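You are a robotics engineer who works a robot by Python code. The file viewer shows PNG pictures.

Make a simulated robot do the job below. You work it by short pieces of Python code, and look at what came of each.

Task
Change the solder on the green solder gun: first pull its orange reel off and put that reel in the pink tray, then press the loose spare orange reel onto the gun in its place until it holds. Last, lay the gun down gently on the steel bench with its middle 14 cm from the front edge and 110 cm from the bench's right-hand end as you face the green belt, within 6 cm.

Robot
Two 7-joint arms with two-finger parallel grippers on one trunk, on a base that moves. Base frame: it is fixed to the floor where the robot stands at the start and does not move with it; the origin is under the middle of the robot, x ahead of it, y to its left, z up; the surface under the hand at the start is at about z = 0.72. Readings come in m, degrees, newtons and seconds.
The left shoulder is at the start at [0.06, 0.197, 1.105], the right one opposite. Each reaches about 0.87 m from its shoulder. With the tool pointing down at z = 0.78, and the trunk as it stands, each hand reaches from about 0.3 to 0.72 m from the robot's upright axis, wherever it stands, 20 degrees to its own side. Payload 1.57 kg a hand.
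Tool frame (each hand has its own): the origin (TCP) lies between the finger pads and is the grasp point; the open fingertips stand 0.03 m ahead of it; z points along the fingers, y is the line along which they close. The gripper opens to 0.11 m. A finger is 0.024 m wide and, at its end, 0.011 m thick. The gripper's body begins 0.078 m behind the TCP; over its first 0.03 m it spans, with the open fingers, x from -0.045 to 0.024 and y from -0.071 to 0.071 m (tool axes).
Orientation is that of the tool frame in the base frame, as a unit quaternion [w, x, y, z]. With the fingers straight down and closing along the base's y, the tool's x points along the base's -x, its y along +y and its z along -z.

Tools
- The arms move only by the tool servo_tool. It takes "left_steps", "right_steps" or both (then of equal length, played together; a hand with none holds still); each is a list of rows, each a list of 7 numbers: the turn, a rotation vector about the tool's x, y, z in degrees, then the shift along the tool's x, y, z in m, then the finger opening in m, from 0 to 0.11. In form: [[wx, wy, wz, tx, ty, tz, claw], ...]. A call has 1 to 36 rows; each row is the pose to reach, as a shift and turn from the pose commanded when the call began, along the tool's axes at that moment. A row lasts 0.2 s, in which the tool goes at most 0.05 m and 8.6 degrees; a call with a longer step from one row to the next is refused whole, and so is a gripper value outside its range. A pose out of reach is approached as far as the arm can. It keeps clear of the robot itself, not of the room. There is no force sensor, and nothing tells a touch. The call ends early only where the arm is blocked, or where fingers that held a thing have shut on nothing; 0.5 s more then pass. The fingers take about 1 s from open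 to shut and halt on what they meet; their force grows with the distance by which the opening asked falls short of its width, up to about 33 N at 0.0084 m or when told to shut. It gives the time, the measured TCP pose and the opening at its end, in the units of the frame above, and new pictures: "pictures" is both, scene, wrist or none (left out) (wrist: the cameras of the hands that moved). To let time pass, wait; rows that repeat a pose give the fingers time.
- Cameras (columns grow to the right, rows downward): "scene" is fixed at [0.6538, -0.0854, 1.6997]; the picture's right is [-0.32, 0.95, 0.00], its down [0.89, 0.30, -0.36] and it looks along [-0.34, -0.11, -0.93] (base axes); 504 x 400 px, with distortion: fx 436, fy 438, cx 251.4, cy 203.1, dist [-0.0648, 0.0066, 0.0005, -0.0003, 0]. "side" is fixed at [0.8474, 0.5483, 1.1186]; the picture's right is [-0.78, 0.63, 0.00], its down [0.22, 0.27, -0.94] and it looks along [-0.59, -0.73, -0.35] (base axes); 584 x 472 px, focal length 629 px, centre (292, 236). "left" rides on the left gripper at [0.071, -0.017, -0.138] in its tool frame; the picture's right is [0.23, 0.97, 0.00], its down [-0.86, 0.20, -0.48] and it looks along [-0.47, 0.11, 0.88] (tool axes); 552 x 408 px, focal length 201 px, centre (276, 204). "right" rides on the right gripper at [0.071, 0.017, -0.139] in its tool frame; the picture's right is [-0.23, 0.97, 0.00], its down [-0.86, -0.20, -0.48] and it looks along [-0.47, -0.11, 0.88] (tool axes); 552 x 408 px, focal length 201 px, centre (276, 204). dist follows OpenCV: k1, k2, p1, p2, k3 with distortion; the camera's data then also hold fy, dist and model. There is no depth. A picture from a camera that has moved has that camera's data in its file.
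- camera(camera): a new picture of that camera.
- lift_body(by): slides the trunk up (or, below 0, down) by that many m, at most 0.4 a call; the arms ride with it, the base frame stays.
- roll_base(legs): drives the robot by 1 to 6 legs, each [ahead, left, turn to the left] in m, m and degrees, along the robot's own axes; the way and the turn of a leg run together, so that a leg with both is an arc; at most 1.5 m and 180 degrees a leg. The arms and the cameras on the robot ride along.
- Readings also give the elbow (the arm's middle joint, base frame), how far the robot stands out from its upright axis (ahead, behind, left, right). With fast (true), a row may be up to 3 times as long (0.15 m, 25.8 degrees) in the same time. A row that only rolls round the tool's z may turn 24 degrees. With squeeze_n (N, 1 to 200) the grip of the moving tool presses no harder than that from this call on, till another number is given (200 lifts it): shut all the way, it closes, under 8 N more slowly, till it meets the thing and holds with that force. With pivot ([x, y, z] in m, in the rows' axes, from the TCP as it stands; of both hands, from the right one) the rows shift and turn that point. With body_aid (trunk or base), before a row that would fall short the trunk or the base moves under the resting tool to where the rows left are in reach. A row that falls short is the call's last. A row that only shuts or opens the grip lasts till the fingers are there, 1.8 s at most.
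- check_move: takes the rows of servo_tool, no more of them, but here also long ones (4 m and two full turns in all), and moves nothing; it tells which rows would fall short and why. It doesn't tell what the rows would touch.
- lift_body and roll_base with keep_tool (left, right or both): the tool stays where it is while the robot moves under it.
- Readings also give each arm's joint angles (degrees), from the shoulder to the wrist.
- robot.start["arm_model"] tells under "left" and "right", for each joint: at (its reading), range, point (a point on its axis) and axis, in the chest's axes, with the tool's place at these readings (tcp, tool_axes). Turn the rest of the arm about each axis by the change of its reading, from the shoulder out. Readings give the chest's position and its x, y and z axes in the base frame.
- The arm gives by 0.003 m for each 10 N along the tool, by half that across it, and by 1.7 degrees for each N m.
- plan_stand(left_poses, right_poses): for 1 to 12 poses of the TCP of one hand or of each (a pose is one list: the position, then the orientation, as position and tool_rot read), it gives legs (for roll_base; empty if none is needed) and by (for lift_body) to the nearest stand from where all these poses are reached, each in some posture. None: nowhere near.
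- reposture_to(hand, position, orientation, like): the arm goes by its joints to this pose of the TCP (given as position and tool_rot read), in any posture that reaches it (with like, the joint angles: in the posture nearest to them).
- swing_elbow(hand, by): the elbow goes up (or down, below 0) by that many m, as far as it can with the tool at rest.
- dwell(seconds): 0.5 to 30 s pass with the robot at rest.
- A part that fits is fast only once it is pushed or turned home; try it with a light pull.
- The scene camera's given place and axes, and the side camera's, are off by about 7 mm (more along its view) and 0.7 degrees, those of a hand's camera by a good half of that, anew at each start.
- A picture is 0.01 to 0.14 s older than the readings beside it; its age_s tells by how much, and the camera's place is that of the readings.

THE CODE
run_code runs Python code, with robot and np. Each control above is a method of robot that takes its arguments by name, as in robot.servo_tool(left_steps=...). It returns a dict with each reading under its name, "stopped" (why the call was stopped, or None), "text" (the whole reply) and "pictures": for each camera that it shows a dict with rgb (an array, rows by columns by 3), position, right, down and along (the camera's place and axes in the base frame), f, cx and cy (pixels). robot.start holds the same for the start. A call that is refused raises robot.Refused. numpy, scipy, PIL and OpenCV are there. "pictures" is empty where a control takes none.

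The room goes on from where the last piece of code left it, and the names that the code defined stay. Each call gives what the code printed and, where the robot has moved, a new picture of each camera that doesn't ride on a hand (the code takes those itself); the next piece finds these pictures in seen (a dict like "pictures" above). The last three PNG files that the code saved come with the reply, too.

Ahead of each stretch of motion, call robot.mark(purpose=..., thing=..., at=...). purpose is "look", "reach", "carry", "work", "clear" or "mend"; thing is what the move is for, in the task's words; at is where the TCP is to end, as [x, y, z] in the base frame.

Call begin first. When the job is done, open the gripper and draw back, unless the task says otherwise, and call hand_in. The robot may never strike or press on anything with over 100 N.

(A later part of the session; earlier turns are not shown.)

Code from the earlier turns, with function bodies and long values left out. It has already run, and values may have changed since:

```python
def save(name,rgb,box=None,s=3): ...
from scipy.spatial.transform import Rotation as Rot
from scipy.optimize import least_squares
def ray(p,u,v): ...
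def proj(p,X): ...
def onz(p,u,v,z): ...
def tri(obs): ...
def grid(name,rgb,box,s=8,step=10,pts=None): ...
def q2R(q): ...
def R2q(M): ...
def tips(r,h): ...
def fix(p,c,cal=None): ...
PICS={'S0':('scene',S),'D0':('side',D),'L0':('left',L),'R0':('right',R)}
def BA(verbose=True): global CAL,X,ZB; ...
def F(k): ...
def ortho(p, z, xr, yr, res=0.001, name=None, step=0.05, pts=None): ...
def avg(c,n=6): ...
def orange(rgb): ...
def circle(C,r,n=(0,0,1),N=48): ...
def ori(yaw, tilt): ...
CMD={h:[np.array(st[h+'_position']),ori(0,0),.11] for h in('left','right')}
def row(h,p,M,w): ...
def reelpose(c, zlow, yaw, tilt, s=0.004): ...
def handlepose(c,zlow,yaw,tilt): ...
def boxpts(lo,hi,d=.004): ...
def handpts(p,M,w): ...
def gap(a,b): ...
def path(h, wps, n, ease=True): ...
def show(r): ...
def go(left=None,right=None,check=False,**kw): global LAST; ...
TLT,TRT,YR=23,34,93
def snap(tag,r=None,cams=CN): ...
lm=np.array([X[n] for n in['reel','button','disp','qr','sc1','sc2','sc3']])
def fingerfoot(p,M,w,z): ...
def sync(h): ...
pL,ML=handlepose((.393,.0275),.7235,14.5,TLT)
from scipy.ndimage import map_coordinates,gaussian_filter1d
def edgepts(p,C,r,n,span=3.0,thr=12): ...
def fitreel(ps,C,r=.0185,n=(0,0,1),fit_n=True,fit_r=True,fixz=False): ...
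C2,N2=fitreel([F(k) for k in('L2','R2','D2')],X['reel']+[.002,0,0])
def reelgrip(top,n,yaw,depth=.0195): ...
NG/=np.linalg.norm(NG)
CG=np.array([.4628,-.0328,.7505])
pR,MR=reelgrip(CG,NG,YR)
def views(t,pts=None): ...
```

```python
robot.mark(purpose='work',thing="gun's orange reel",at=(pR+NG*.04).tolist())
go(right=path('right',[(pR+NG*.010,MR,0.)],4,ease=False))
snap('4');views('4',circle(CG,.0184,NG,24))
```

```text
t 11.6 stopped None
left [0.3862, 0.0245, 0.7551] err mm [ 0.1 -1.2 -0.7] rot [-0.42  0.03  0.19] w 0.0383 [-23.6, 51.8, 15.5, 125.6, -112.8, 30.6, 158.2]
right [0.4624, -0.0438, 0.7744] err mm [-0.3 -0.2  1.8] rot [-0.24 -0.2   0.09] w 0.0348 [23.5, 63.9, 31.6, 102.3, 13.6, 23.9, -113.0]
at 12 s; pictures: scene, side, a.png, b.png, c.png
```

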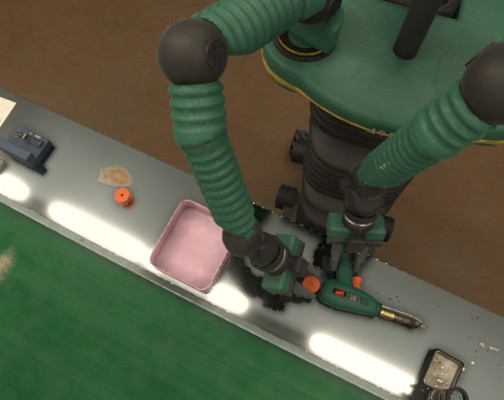

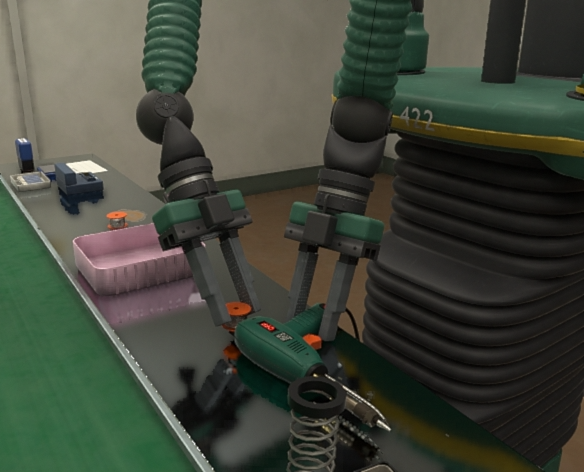

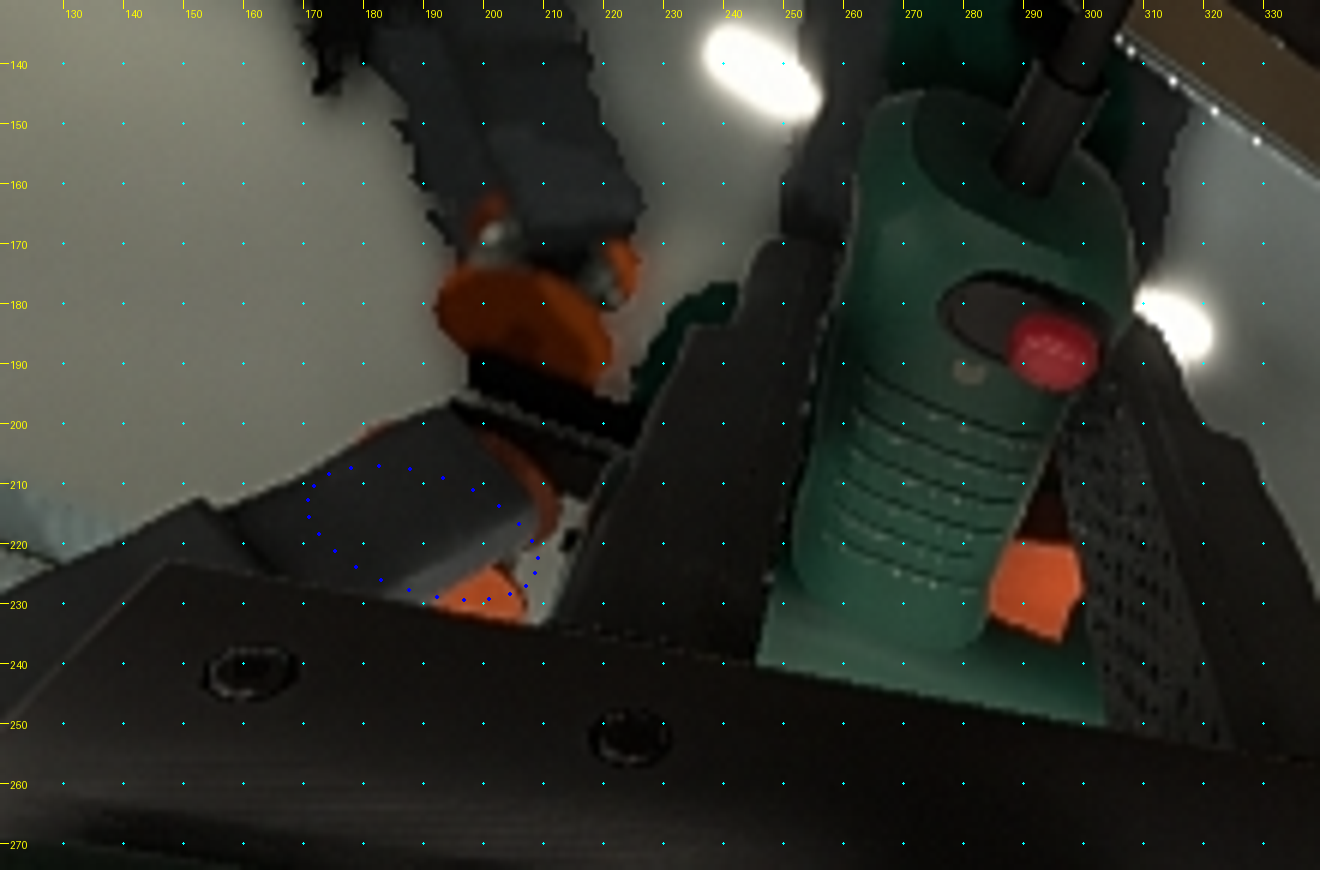

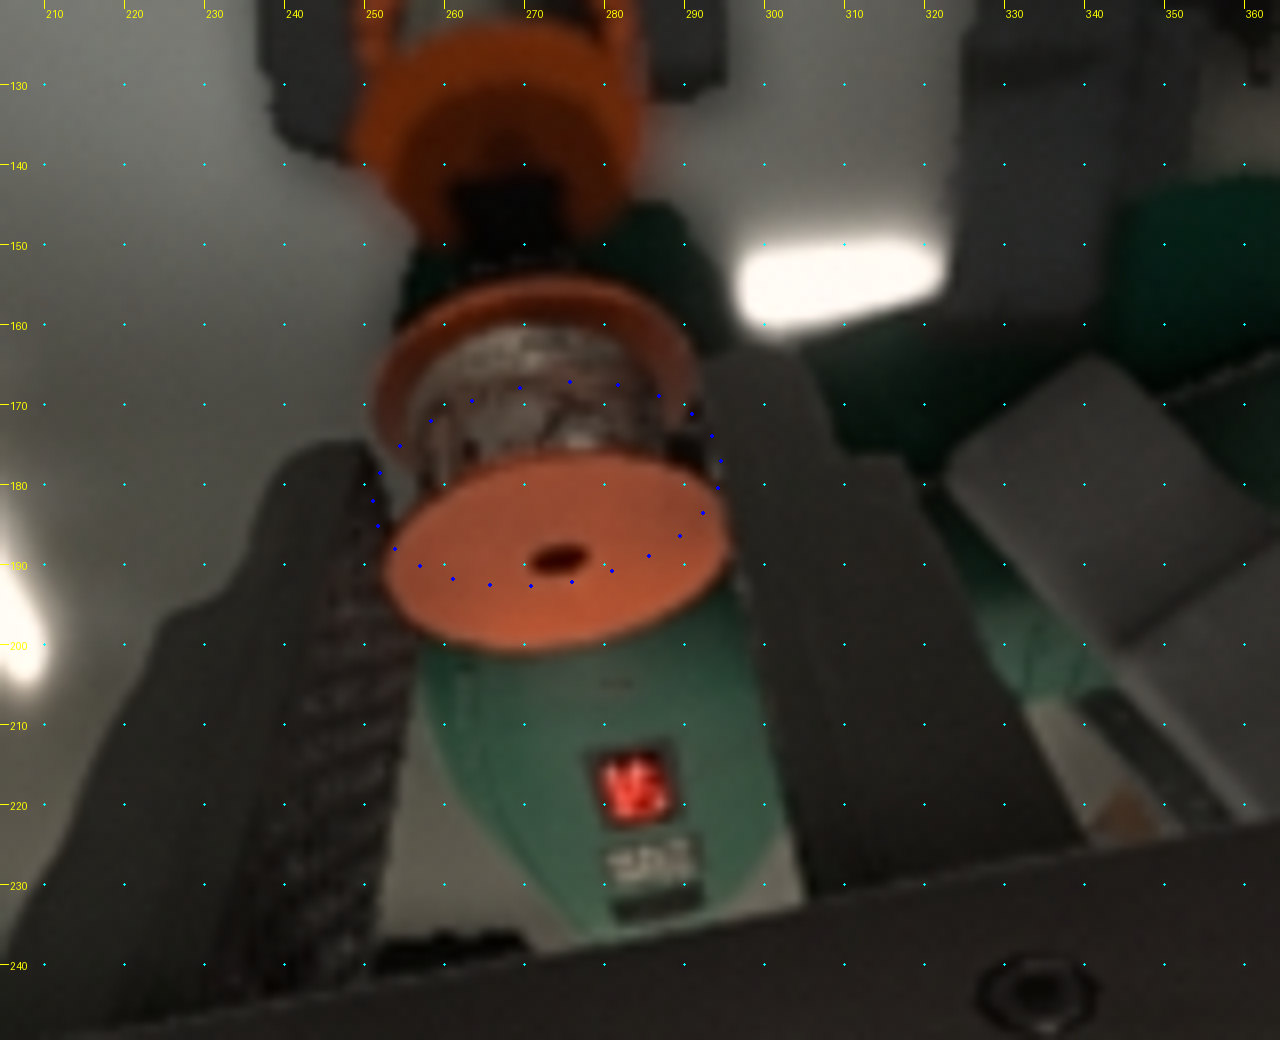

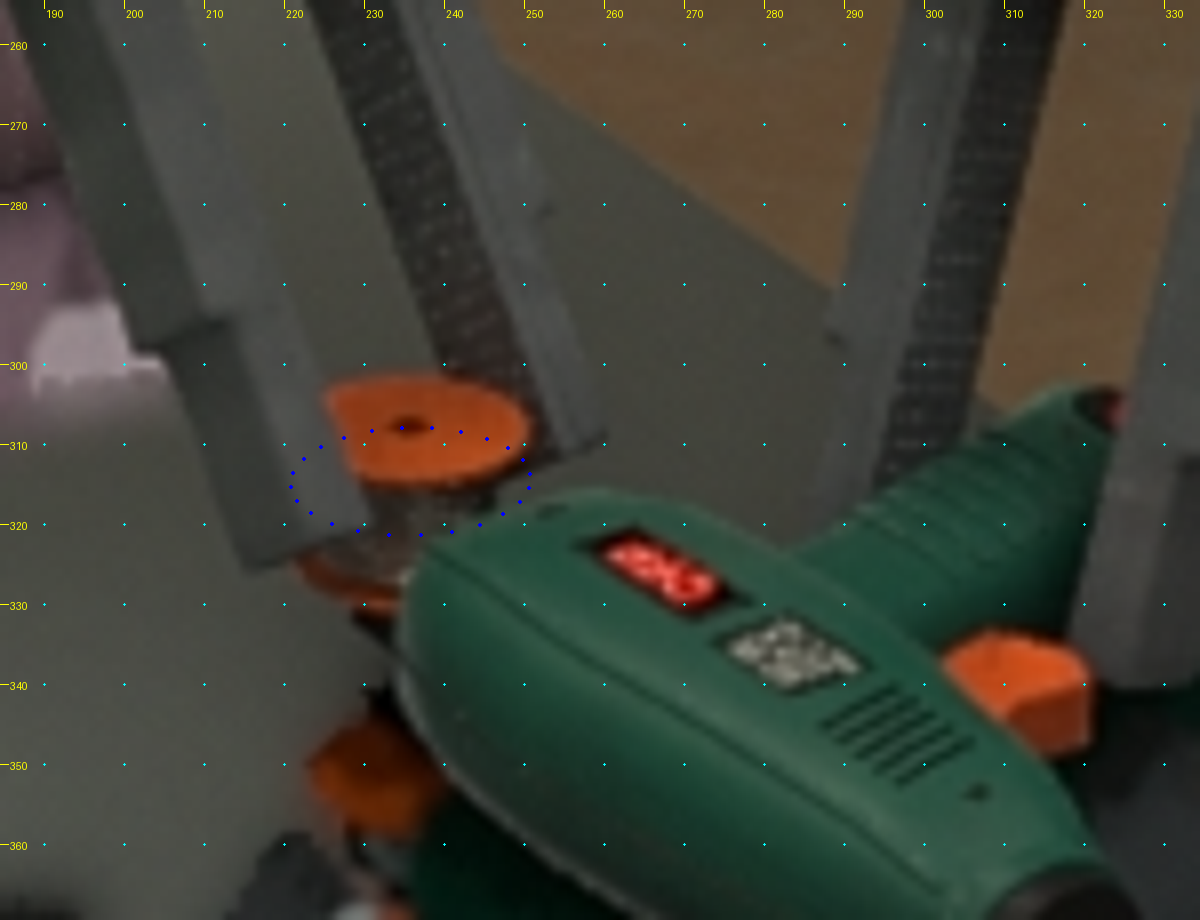

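```python
pT,MT=reelgrip((.452,-.288,.7235+.022),(0,0,1),80,depth=.0175)
print(pT)
up=pR+NG*.032
seg1=[(pR+NG*d,MR,0.) for d in(.015,.022,.032)]
keep=CMD['right'];CMD['right']=[up,MR,0.]
seg2=path('right',[(pR+[-.002,-.025,.062],MR,0.),(pT+[0,.06,.068],MT,0.),(pT+[0,0,.04],MT,0.),(pT,MT,0.)],15)
CMD['right']=keep
for q in seg1+seg2:print(q[0])
go(right=seg1+seg2,check=True)
robot.mark(purpose='carry',thing="gun's old orange reel to the pink tray",at=pT.tolist())
go(right=seg1+seg2)
snap('5');views('5',circle(CG,.0184,NG,24));save('b.png',PICS['R5'][1]['rgb'],s=2.5)
```

```text
[ 0.4501 -0.2987  0.7596]
[ 0.4626 -0.0436  0.7776]
[ 0.4624 -0.0436  0.7846]
[ 0.4621 -0.0436  0.7946]
[ 0.462  -0.0481  0.8022]
[ 0.4615 -0.0591  0.8187]
[ 0.4606 -0.077   0.825 ]
[ 0.459  -0.0985  0.8259]
[ 0.457  -0.1225  0.8265]
[ 0.4549 -0.1482  0.827 ]
[ 0.4529 -0.1747  0.8273]
[ 0.4512 -0.2009  0.8275]
[ 0.4503 -0.226   0.8276]
[ 0.4501 -0.2508  0.8264]
[ 0.4501 -0.2795  0.8173]
[ 0.4501 -0.2978  0.8032]
[ 0.4501 -0.2987  0.7841]
[ 0.4501 -0.2987  0.7667]
[ 0.4501 -0.2987  0.7596]
every row is in reach
t 15.6 stopped None
left [0.3864, 0.0244, 0.7551] err mm [ 0.3 -1.3 -0.7] rot [-0.31 -0.07  0.32] w 0.0383 [-23.4, 52.0, 15.5, 125.6, -113.3, 30.6, 158.6]
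right [0.45, -0.2979, 0.7621] err mm [-0.1  0.8  2.5] rot [-0.42 -0.01 -0.11] w 0.0348 [51.3, 66.5, 25.7, 93.7, 9.3, 39.4, -124.5]
at 16 s; pictures: scene, side, a.png, c.png, b.png
```

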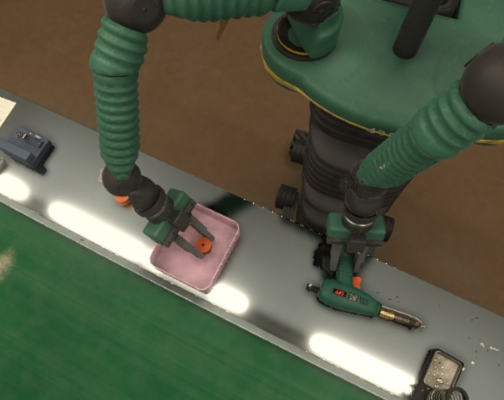

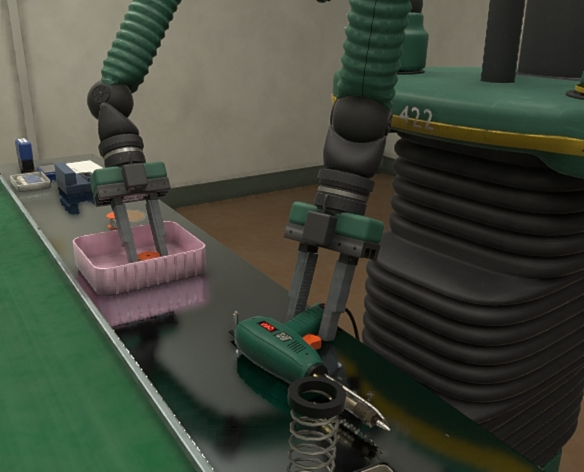

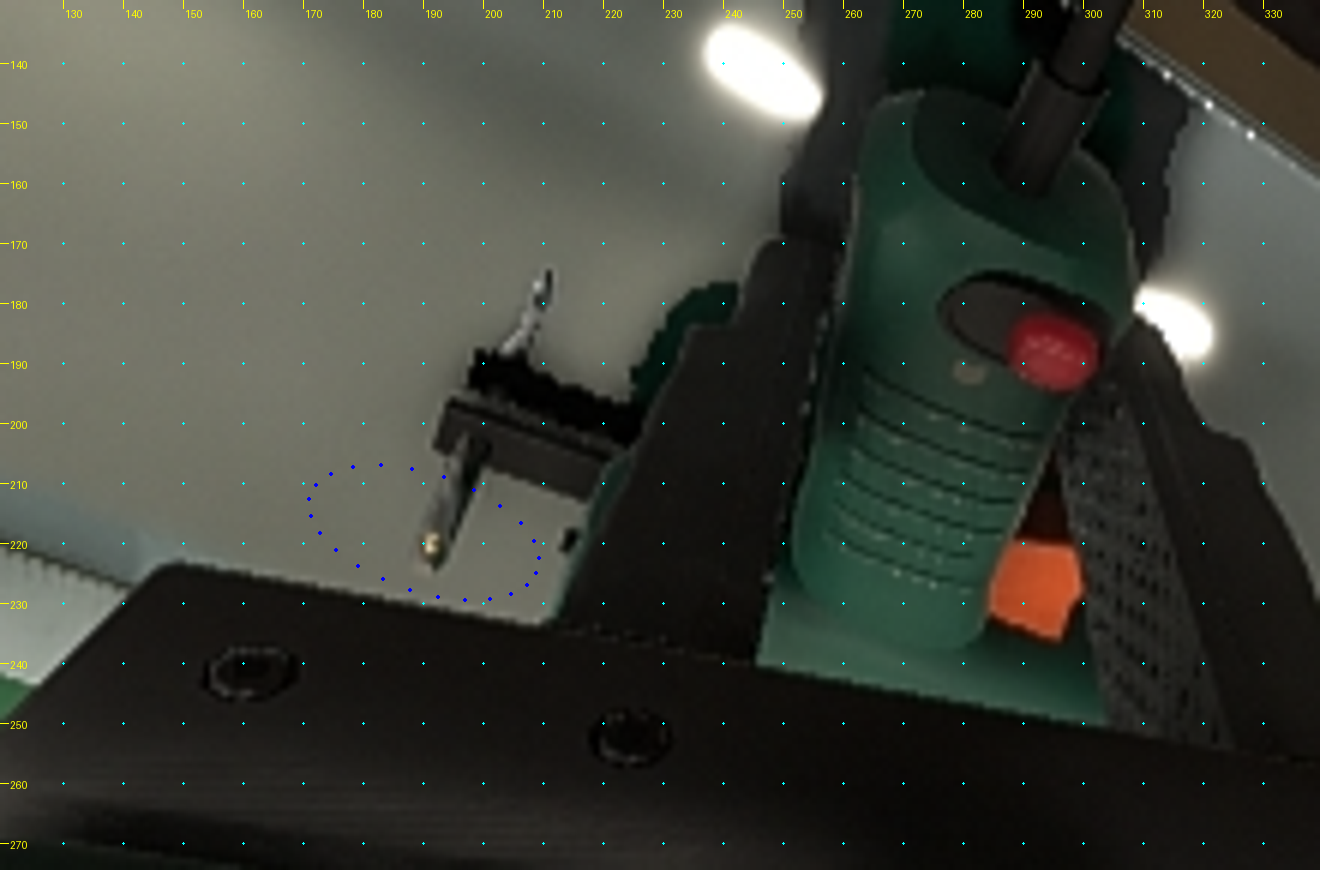

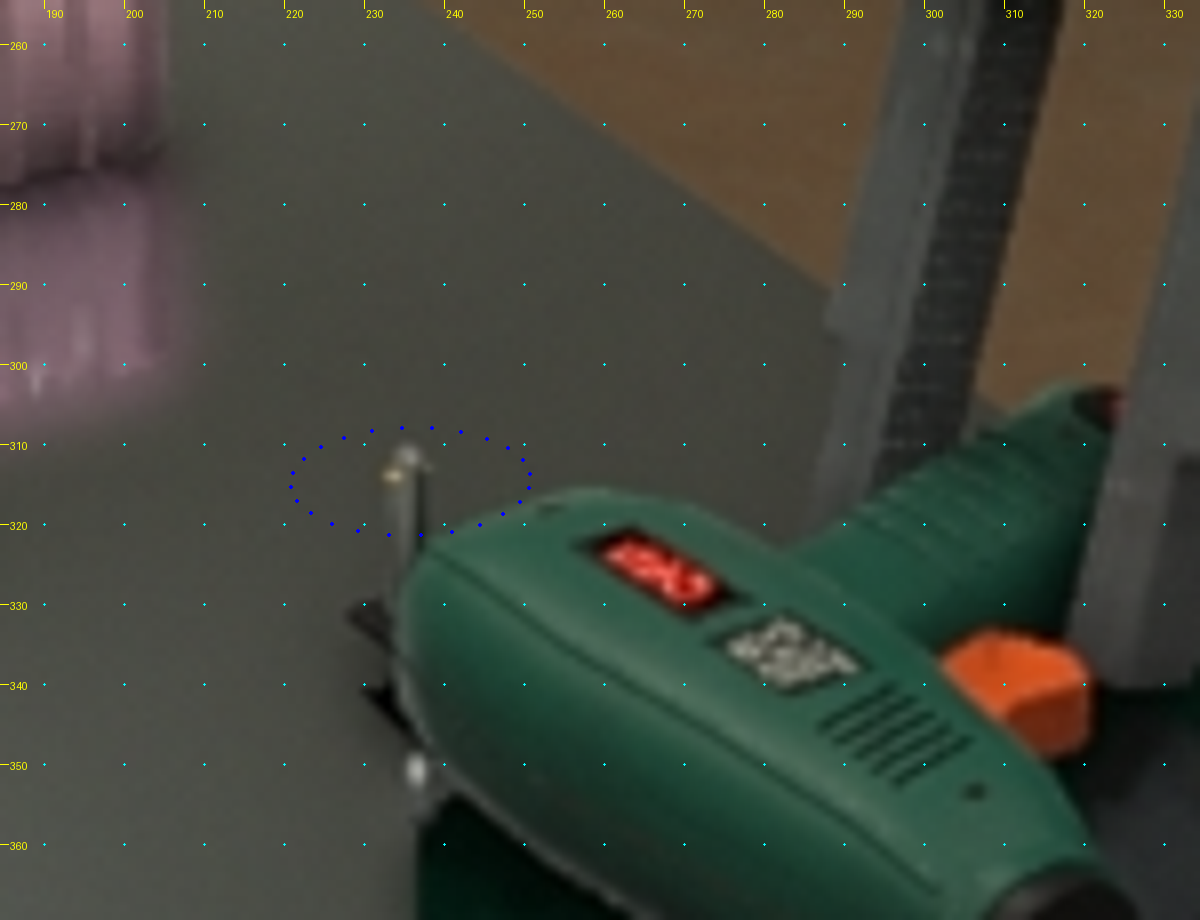

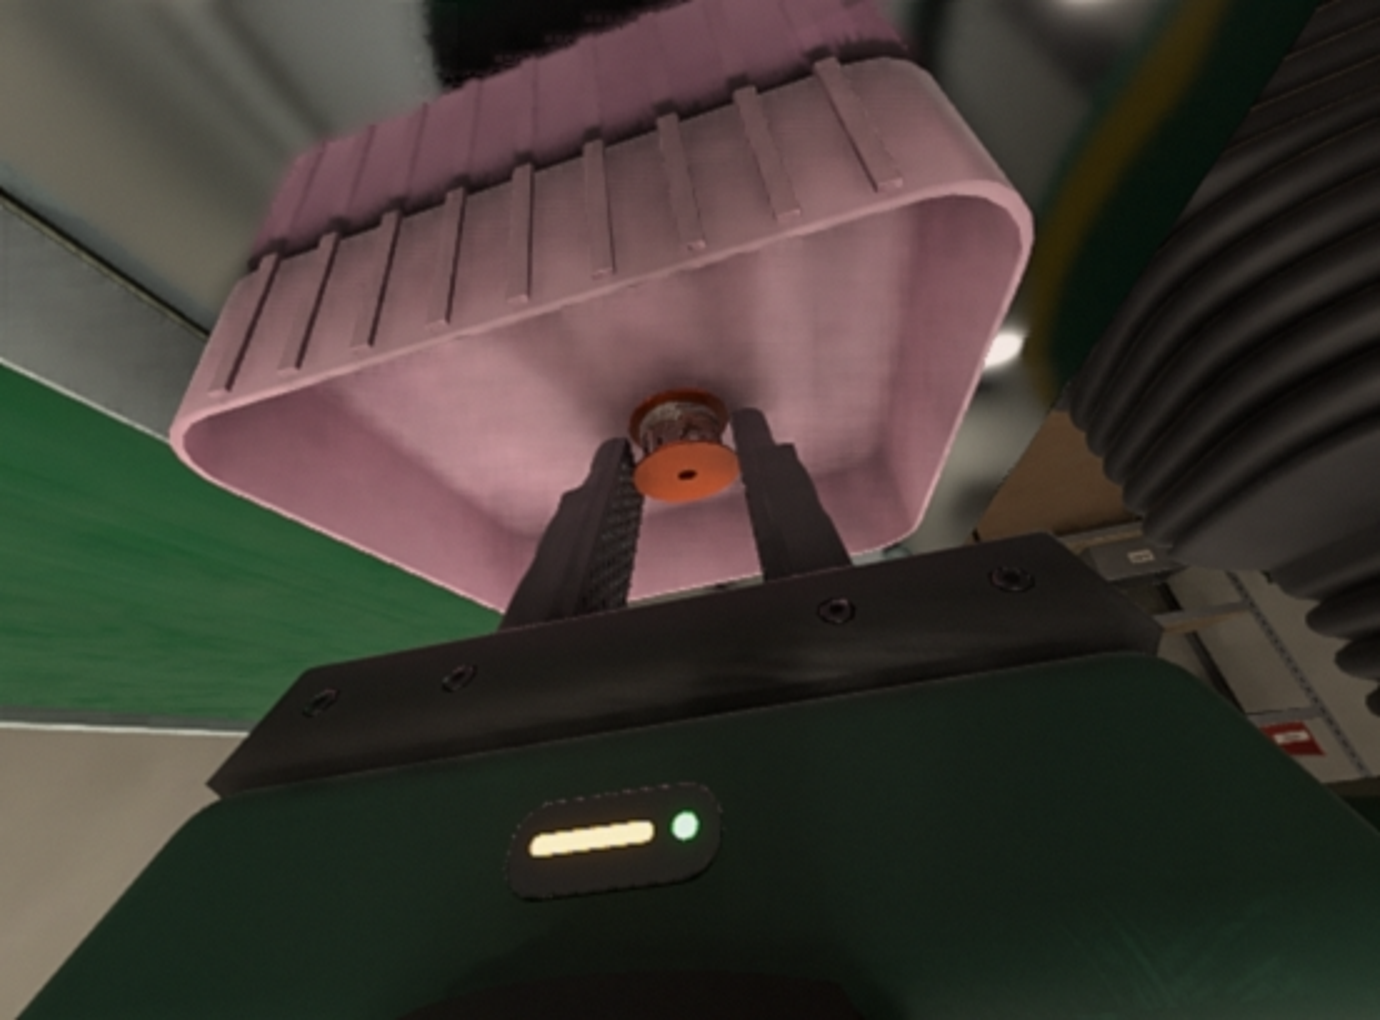

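```python
CMD['right'][0]=CMD['right'][0]+[0,.0004,.002]   # steady offset seen in the last three readings
pT2=pT+[0,.0004,-.001]
robot.mark(purpose='carry',thing="gun's old orange reel to the pink tray",at=pT2.tolist())
go(right=[(pT2,MT,0.),(pT2,MT,.058)])
CS,_=fitreel([F(k) for k in('S0','R0','D0')],X['spare'],fit_n=False)
YS=62
pS,MS=reelgrip(CS,(0,0,1),YS,depth=.0195)
preS=pS+[0,0,.035]
pa=path('right',[(pT+[0,-.006,.04],MT,.058),(pT+[-.008,-.05,.068],MT,.058),(pS+[.012,.06,.066],MS,.058),(preS,MS,.058)],13)
print(np.array([q[0] for q in pa]))
go(right=pa+[(pS,MS,.058)],check=True)
robot.mark(purpose='reach',thing='spare orange reel',at=pS.tolist())
go(right=pa)
snap('6')
grid('a.png',PICS['R6'][1]['rgb'],(185,90,375,250),s=7,pts=proj(F('R6'),circle(CS,.0184,N=24)))
save('b.png',PICS['S6'][1]['rgb'],(40,110,280,310),s=5)
fitreel([F('R6')],CS,fit_n=False,fixz=True)
fitreel([F(k) for k in('S0','R0','D0','R6')],CS,fit_n=False)
```

```text
t 16.8 stopped None
left [0.3865, 0.0243, 0.7551] err mm [ 0.4 -1.4 -0.7] rot [-0.15  0.07  0.01] w 0.0383 [-23.7, 51.9, 15.4, 125.4, -112.3, 30.5, 157.6]
right [0.4504, -0.2991, 0.7566] err mm [ 0.3 -0.8 -2. ] rot [ 0.11 -0.03 -0.19] w 0.0579 [51.3, 67.2, 25.7, 93.0, 9.3, 39.8, -124.6]
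C [ 0.3991 -0.5136  0.7417] r 0.0180 tilt deg [0. 0.] n [72, 72, 70] rms 1.63
[[ 0.4501 -0.2986  0.7682]
 [ 0.4501 -0.3013  0.7877]
 [ 0.4495 -0.31    0.8078]
 [ 0.4453 -0.3336  0.824 ]
 [ 0.4398 -0.3581  0.8275]
 [ 0.4324 -0.3824  0.8268]
 [ 0.4236 -0.4077  0.8254]
 [ 0.4149 -0.433   0.8232]
 [ 0.4074 -0.4576  0.8205]
 [ 0.402  -0.481   0.8147]
 [ 0.3974 -0.5037  0.8022]
 [ 0.3949 -0.5179  0.7925]
 [ 0.394  -0.5232  0.7887]]
every row is in reach
t 19.7 stopped None
left [0.3865, 0.0242, 0.7551] err mm [ 0.4 -1.5 -0.7] rot [-0.15  0.07  0.01] w 0.0383 [-23.6, 51.8, 15.4, 125.5, -112.4, 30.4, 157.6]
right [0.3952, -0.5242, 0.7869] err mm [ 1.2 -1.  -1.8] rot [-0.03 -0.1   0.06] w 0.0579 [69.1, 70.3, 20.0, 70.4, 10.6, 59.8, -127.6]
C [ 0.3993 -0.5145  0.7417] r 0.0180 tilt deg [-0. -0.] n [65] rms 0.97
C [ 0.3992 -0.5139  0.7415] r 0.0180 tilt deg [0. 0.] n [72, 72, 71, 67] rms 1.59
at 20 s; pictures: scene, side, a.png, b.png
```

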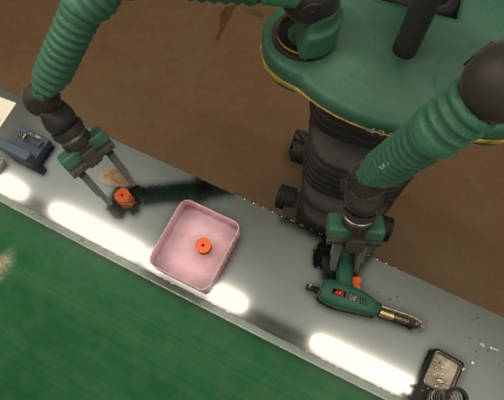

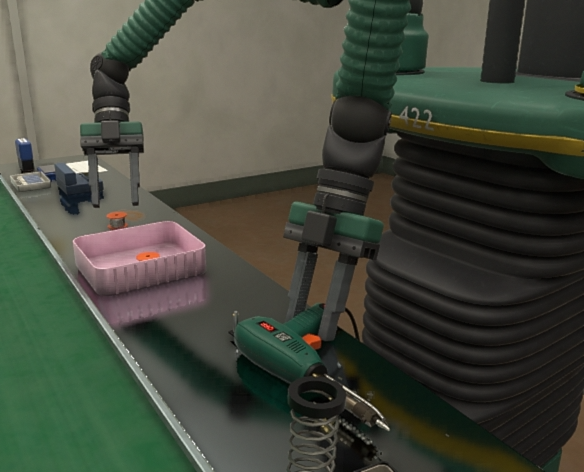

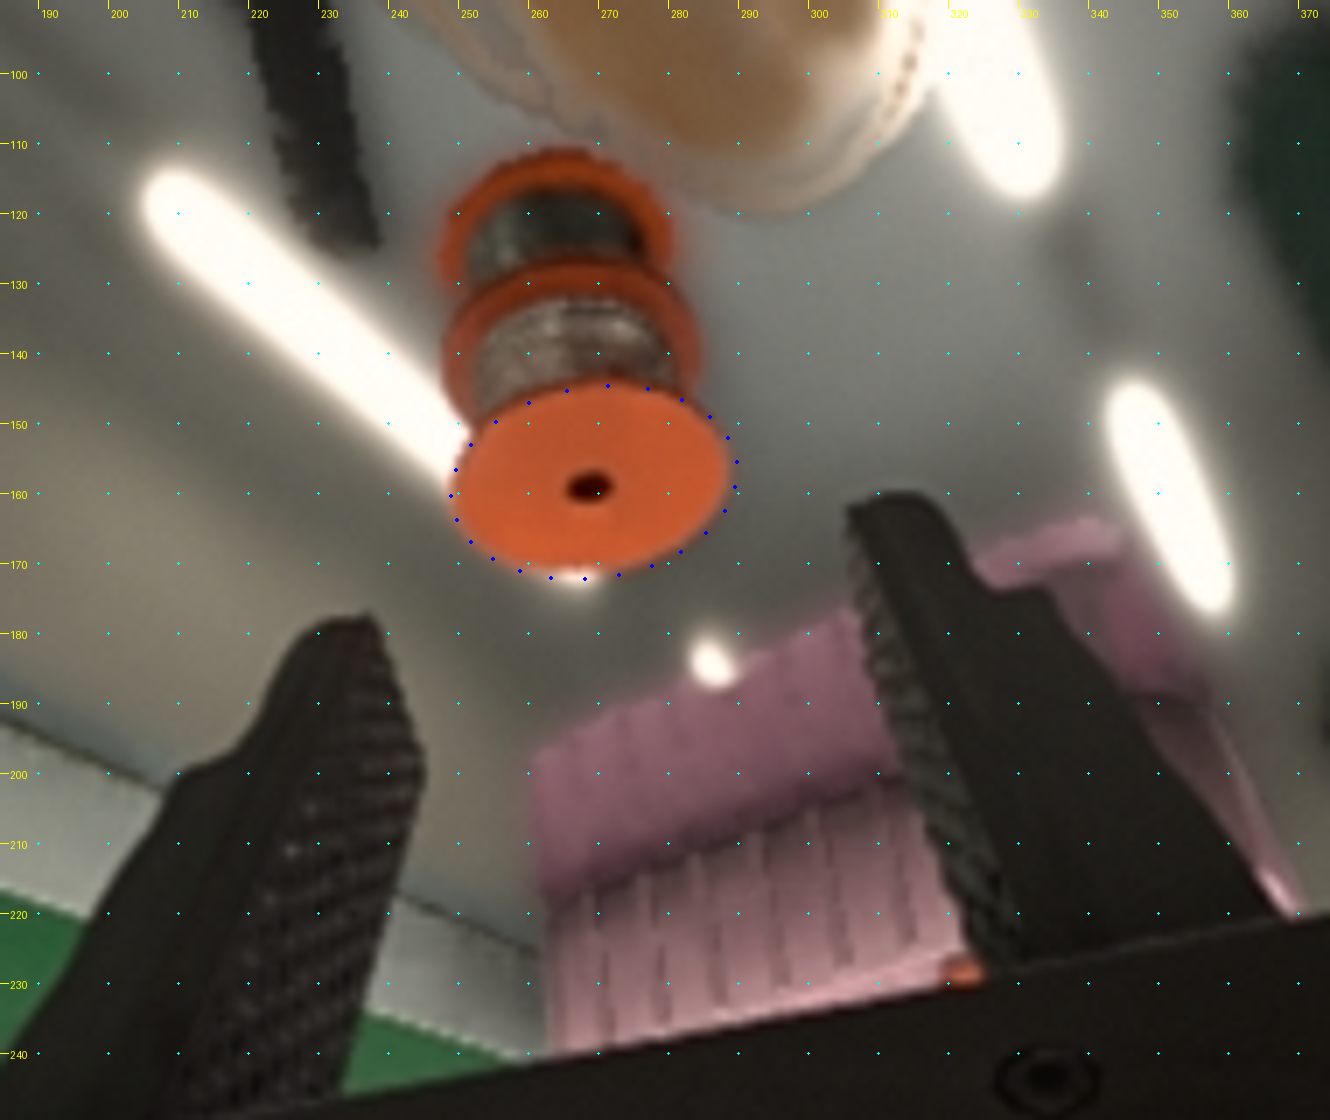

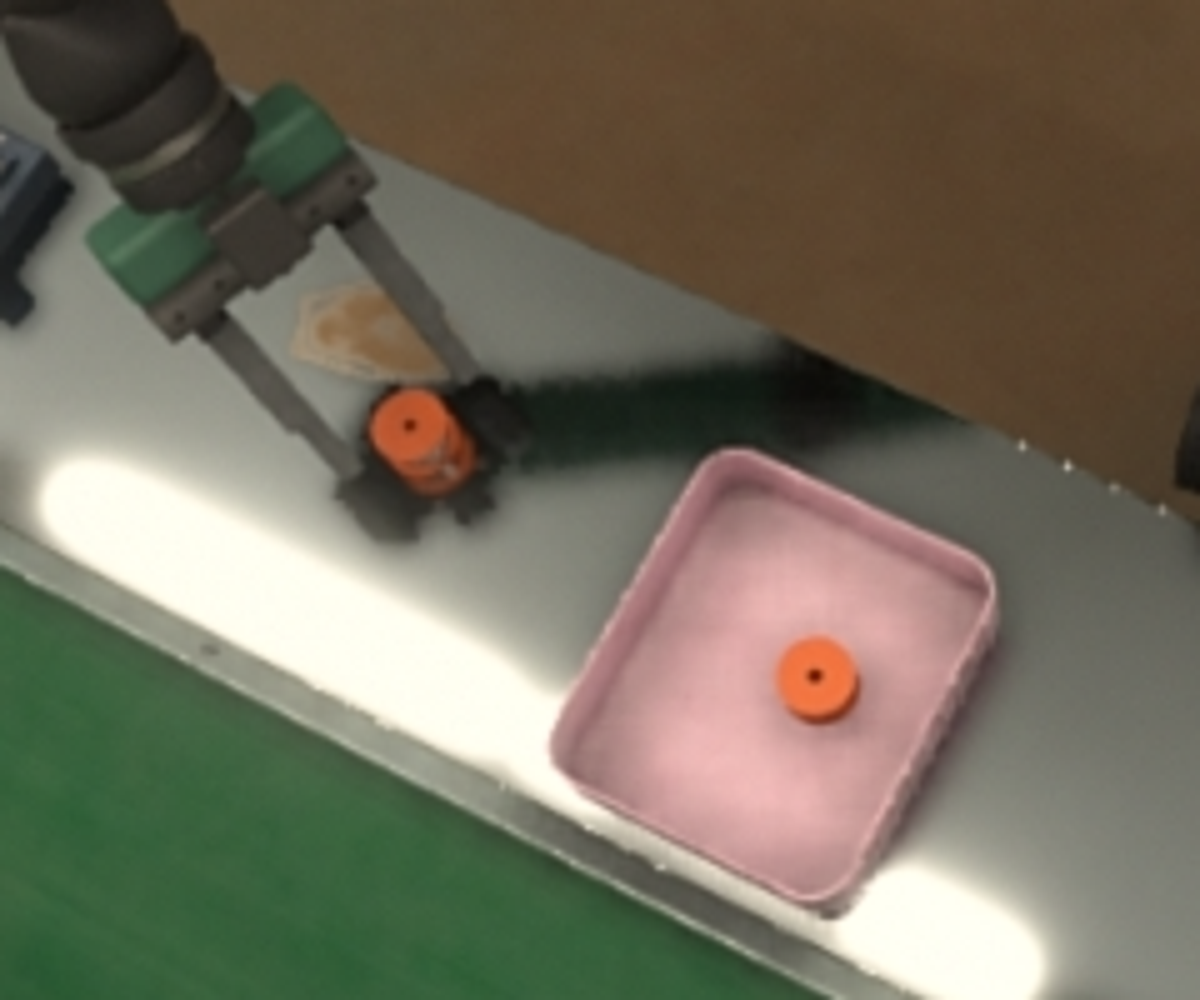

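```python
sync('right')
CS=np.array([.3993,-.5143,.7416])
pS,MS=reelgrip(CS,(0,0,1),YS,depth=.0187)
robot.mark(purpose='reach',thing='spare orange reel',at=pS.tolist())
go(right=path('right',[(pS,MS,.055)],5)+[(pS,MS,0.)])
snap('7');G7=LAST
def inhand(k,r,C,n,fit_n=True):
    C,n=fitreel([F(k)],C,r=.0181,n=n,fit_r=False,fit_n=fit_n)
    M=q2R(r['right_tool_rot']);return M.T@(C-r['right_position']),M.T@n
a=np.asarray(PICS['R4'][1]['rgb'])[140:215,235:315];b=np.asarray(PICS['R7'][1]['rgb'])[140:215,235:315]
grid('a.png',np.hstack([a,b]),(0,0,160,75),s=9)
def hole(k,u=274,v=189,w=7):
    a=np.asarray(PICS[k][1]['rgb'],float)[v-w:v+w+1,u-w:u+w+1,0];m=np.clip(np.median(a)*.85-a,0,None);yy,xx=np.mgrid[v-w:v+w+1,u-w:u+w+1]
    return np.array([(m*xx).sum(),(m*yy).sum()])/m.sum()
print([hole(k) for k in('R4','R5','R7')])
```

```text
t 22.1 stopped None
left [0.3866, 0.0243, 0.7551] err mm [ 0.5 -1.4 -0.7] rot [-0.15  0.07  0.01] w 0.0383 [-23.6, 51.8, 15.3, 125.5, -112.4, 30.4, 157.6]
right [0.3932, -0.5223, 0.7547] err mm [-1.   1.6  0.2] rot [ 0.13 -0.09 -0.08] w 0.0341 [68.8, 74.9, 19.7, 67.7, 10.2, 58.3, -128.7]
[array([274.3736, 189.465 ]), array([274.3934, 189.4751]), array([273.8863, 188.7457])]
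at 22 s; pictures: scene, side, a.png
```

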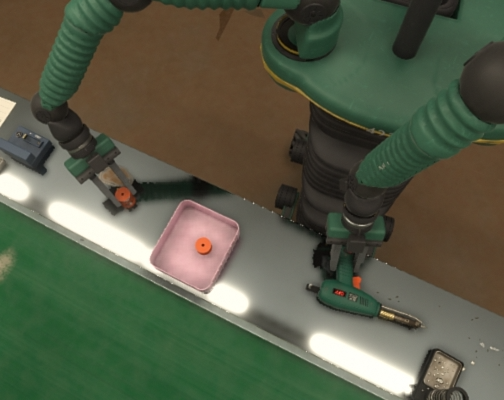

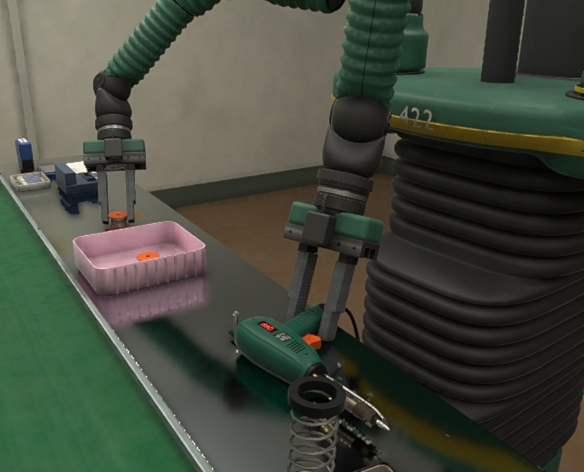

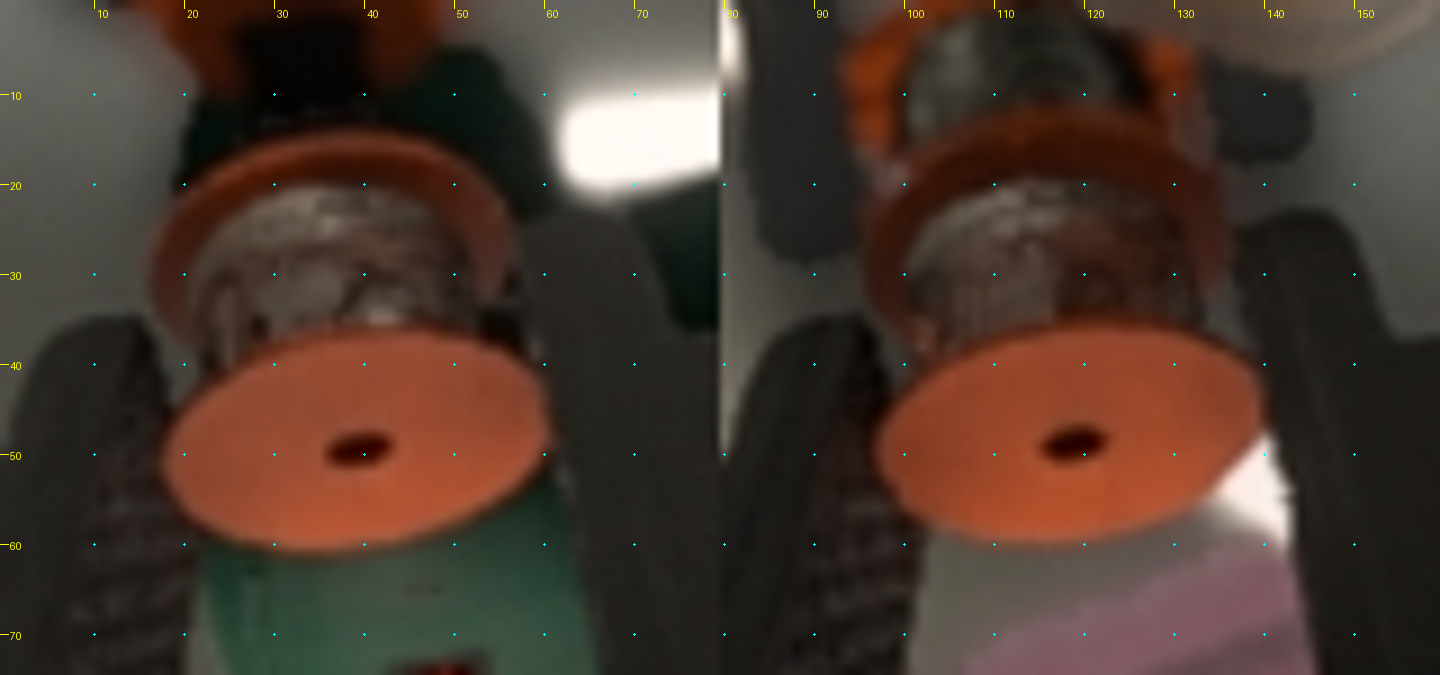

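```python
HOME=np.array([.4631,-.0432,.7640])
CMD['right'][0]=CMD['right'][0]+[-.001,.0012,.001]
hov=HOME+NG*.032
pa=path('right',[(pS+[0,.004,.04],MS,0.),(pS+[.008,.06,.072],MS,0.),(HOME+[-.002,-.05,.062],MR,0.),(HOME+NG*.044+[0,-.004,0],MR,0.),(hov,MR,0.)],18)
print(np.array([q[0] for q in pa]))
go(right=pa,check=True)
robot.mark(purpose='carry',thing='spare orange reel to the solder gun',at=hov.tolist())
go(right=pa)
snap('8');G8=LAST
dz=LAST['right_position'][2]-.7640
views('8',np.vstack([circle(CG+NG*dz,.0181,NG,24),CG+NG*dz,CG,CG+NG*.004]))
print(hole('R8'))
```

```text
[[ 0.3933 -0.5224  0.7681]
 [ 0.3941 -0.5203  0.7918]
 [ 0.3971 -0.5005  0.8147]
 [ 0.4021 -0.4645  0.8265]
 [ 0.4072 -0.4331  0.8265]
 [ 0.4131 -0.4007  0.8265]
 [ 0.4196 -0.3675  0.8265]
 [ 0.4264 -0.3336  0.8264]
 [ 0.4332 -0.2993  0.8264]
 [ 0.4399 -0.2647  0.8264]
 [ 0.4461 -0.23    0.8263]
 [ 0.4516 -0.1956  0.8263]
 [ 0.4561 -0.1614  0.8262]
 [ 0.4593 -0.1278  0.8261]
 [ 0.4611 -0.095   0.826 ]
 [ 0.4616 -0.0596  0.8173]
 [ 0.462  -0.0454  0.8045]
 [ 0.4622 -0.0432  0.796 ]]
every row is in reach
t 26.7 stopped None
left [0.3865, 0.0243, 0.7551] err mm [ 0.4 -1.4 -0.7] rot [-0.15  0.07  0.01] w 0.0383 [-23.8, 51.9, 15.4, 125.3, -112.1, 30.5, 157.5]
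right [0.4626, -0.0441, 0.795] err mm [ 0.4 -0.9 -1. ] rot [-0.14  0.01  0.24] w 0.0341 [23.7, 60.3, 31.7, 104.2, 15.6, 25.4, -113.2]
[273.8622 188.8283]
at 27 s; pictures: scene, side, a.png, b.png, c.png
```

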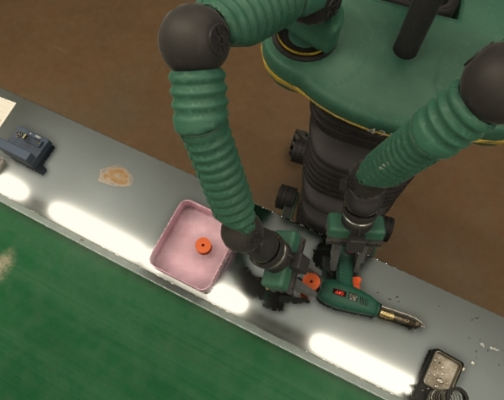

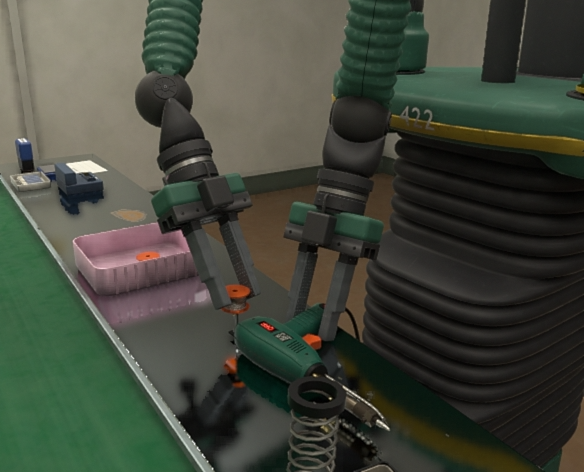

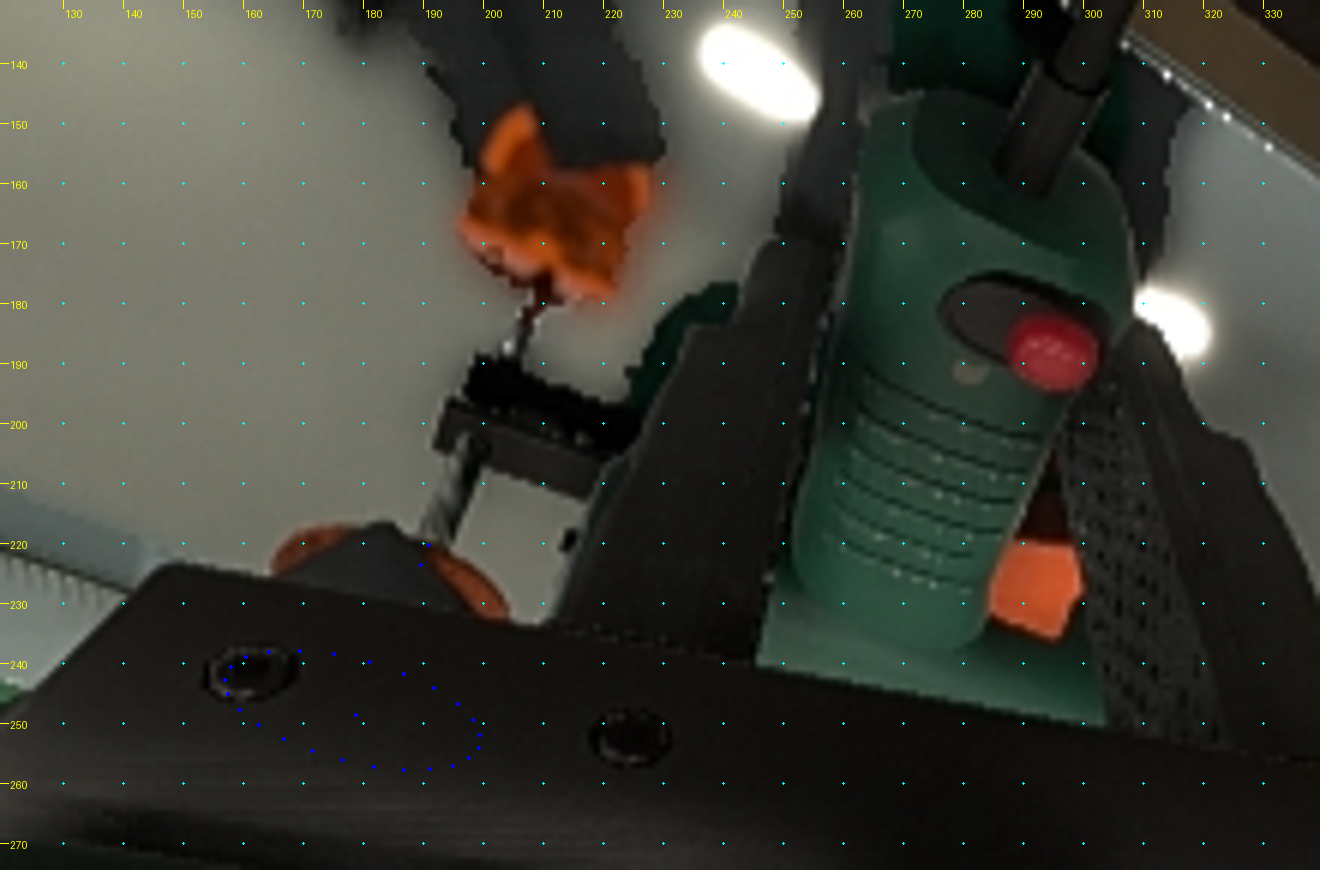

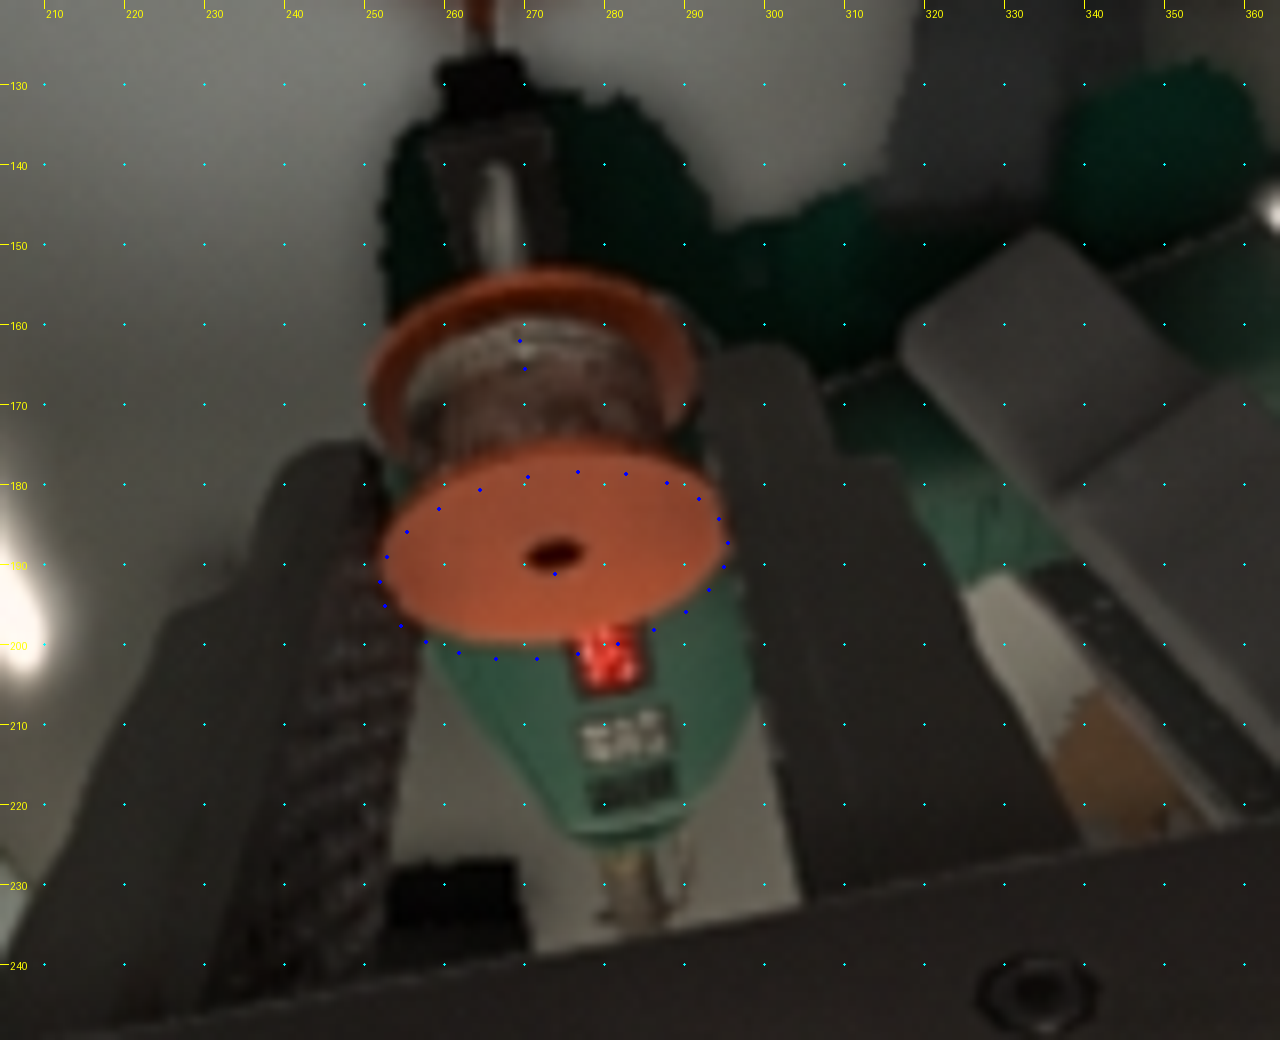

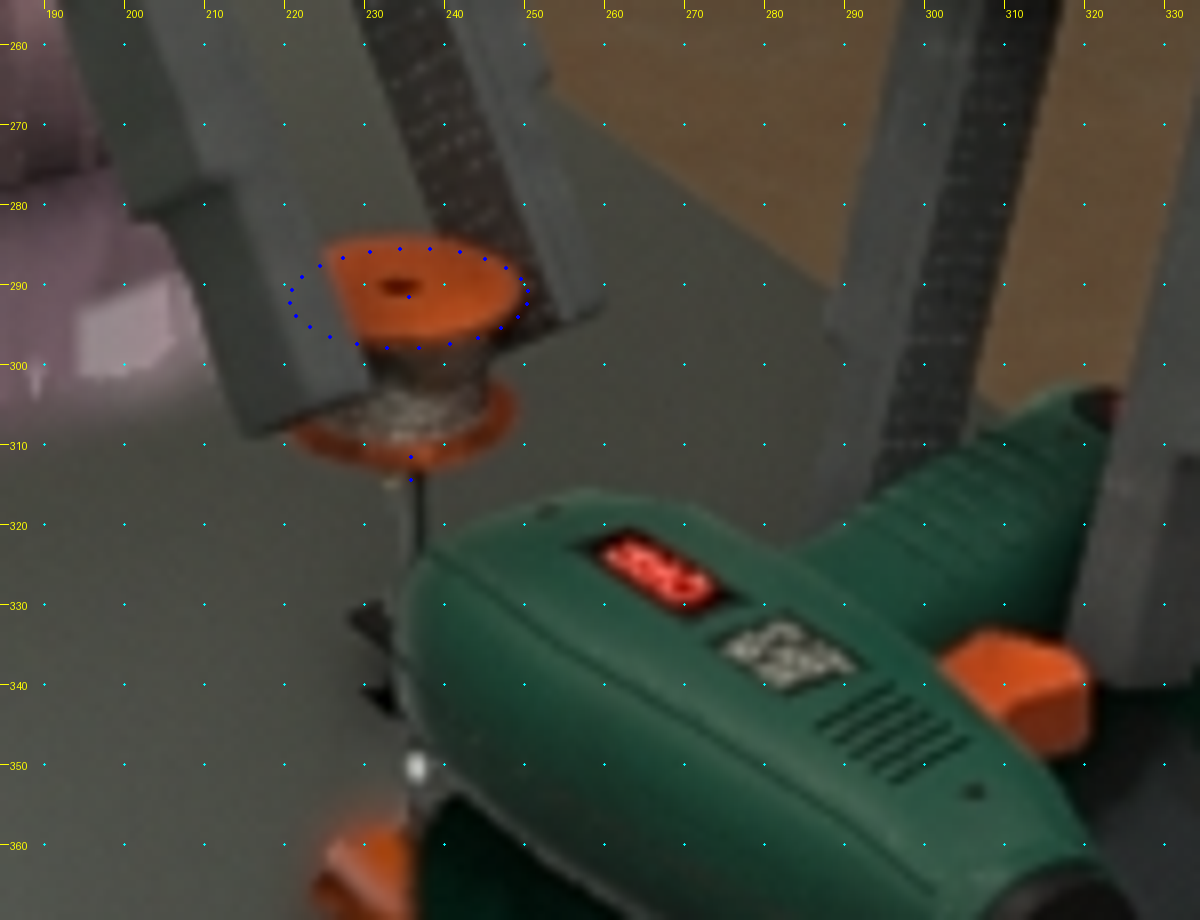

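```python
def bore(t,guess):
    obs=[]
    for c,w in(('R',7),('D',4),('S',3)):
        u,v=np.round(proj(F(c+t),guess)).astype(int)
        h=hole(c+t,u,v,w);h=hole(c+t,*np.round(h).astype(int),w);obs.append((F(c+t),*h))
    print([np.round(o[1:],2) for o in obs],tri(obs),tri(obs[:2])[0]);return tri(obs)[0]
B4=bore('4',CG+NG*.01);B8=bore('8',CG+NG*.031+[0,-.002,0])
print('offset',B8-(B4+NG*(B8[2]-B4[2])))
# bottom flange against the pin, in the left hand camera
for t,B,nm in(('4',B4,'a.png'),('8',B8,'b.png')):
    grid(nm,PICS['L'+t][1]['rgb'],(155,185,230,240),s=14,pts=proj(F('L'+t),np.vstack([circle(B-NG*.021,.0181,NG,36),B4-NG*.01,B4-NG*.02,B4-NG*.032])))
```

```text
[array([274.37, 189.46]), array([235.59, 307.66]), array([310.84, 283.  ])] (array([ 0.4618, -0.0339,  0.7595]), [array([ 0.7, -0. ]), array([ 0.2, -0.1]), array([-0.2,  0.4])]) [ 0.4623 -0.0338  0.7594]
[array([273.86, 188.83]), array([234.31, 290.38]), array([310.82, 281.  ])] (array([ 0.4615, -0.0364,  0.7815]), [array([-0. ,  0.2]), array([0. , 0.1]), array([-0.1, -0.1])]) [ 0.4614 -0.0366  0.7815]
offset [ 0.0002 -0.0025  0.    ]
at 27 s; pictures: a.png, b.png
```

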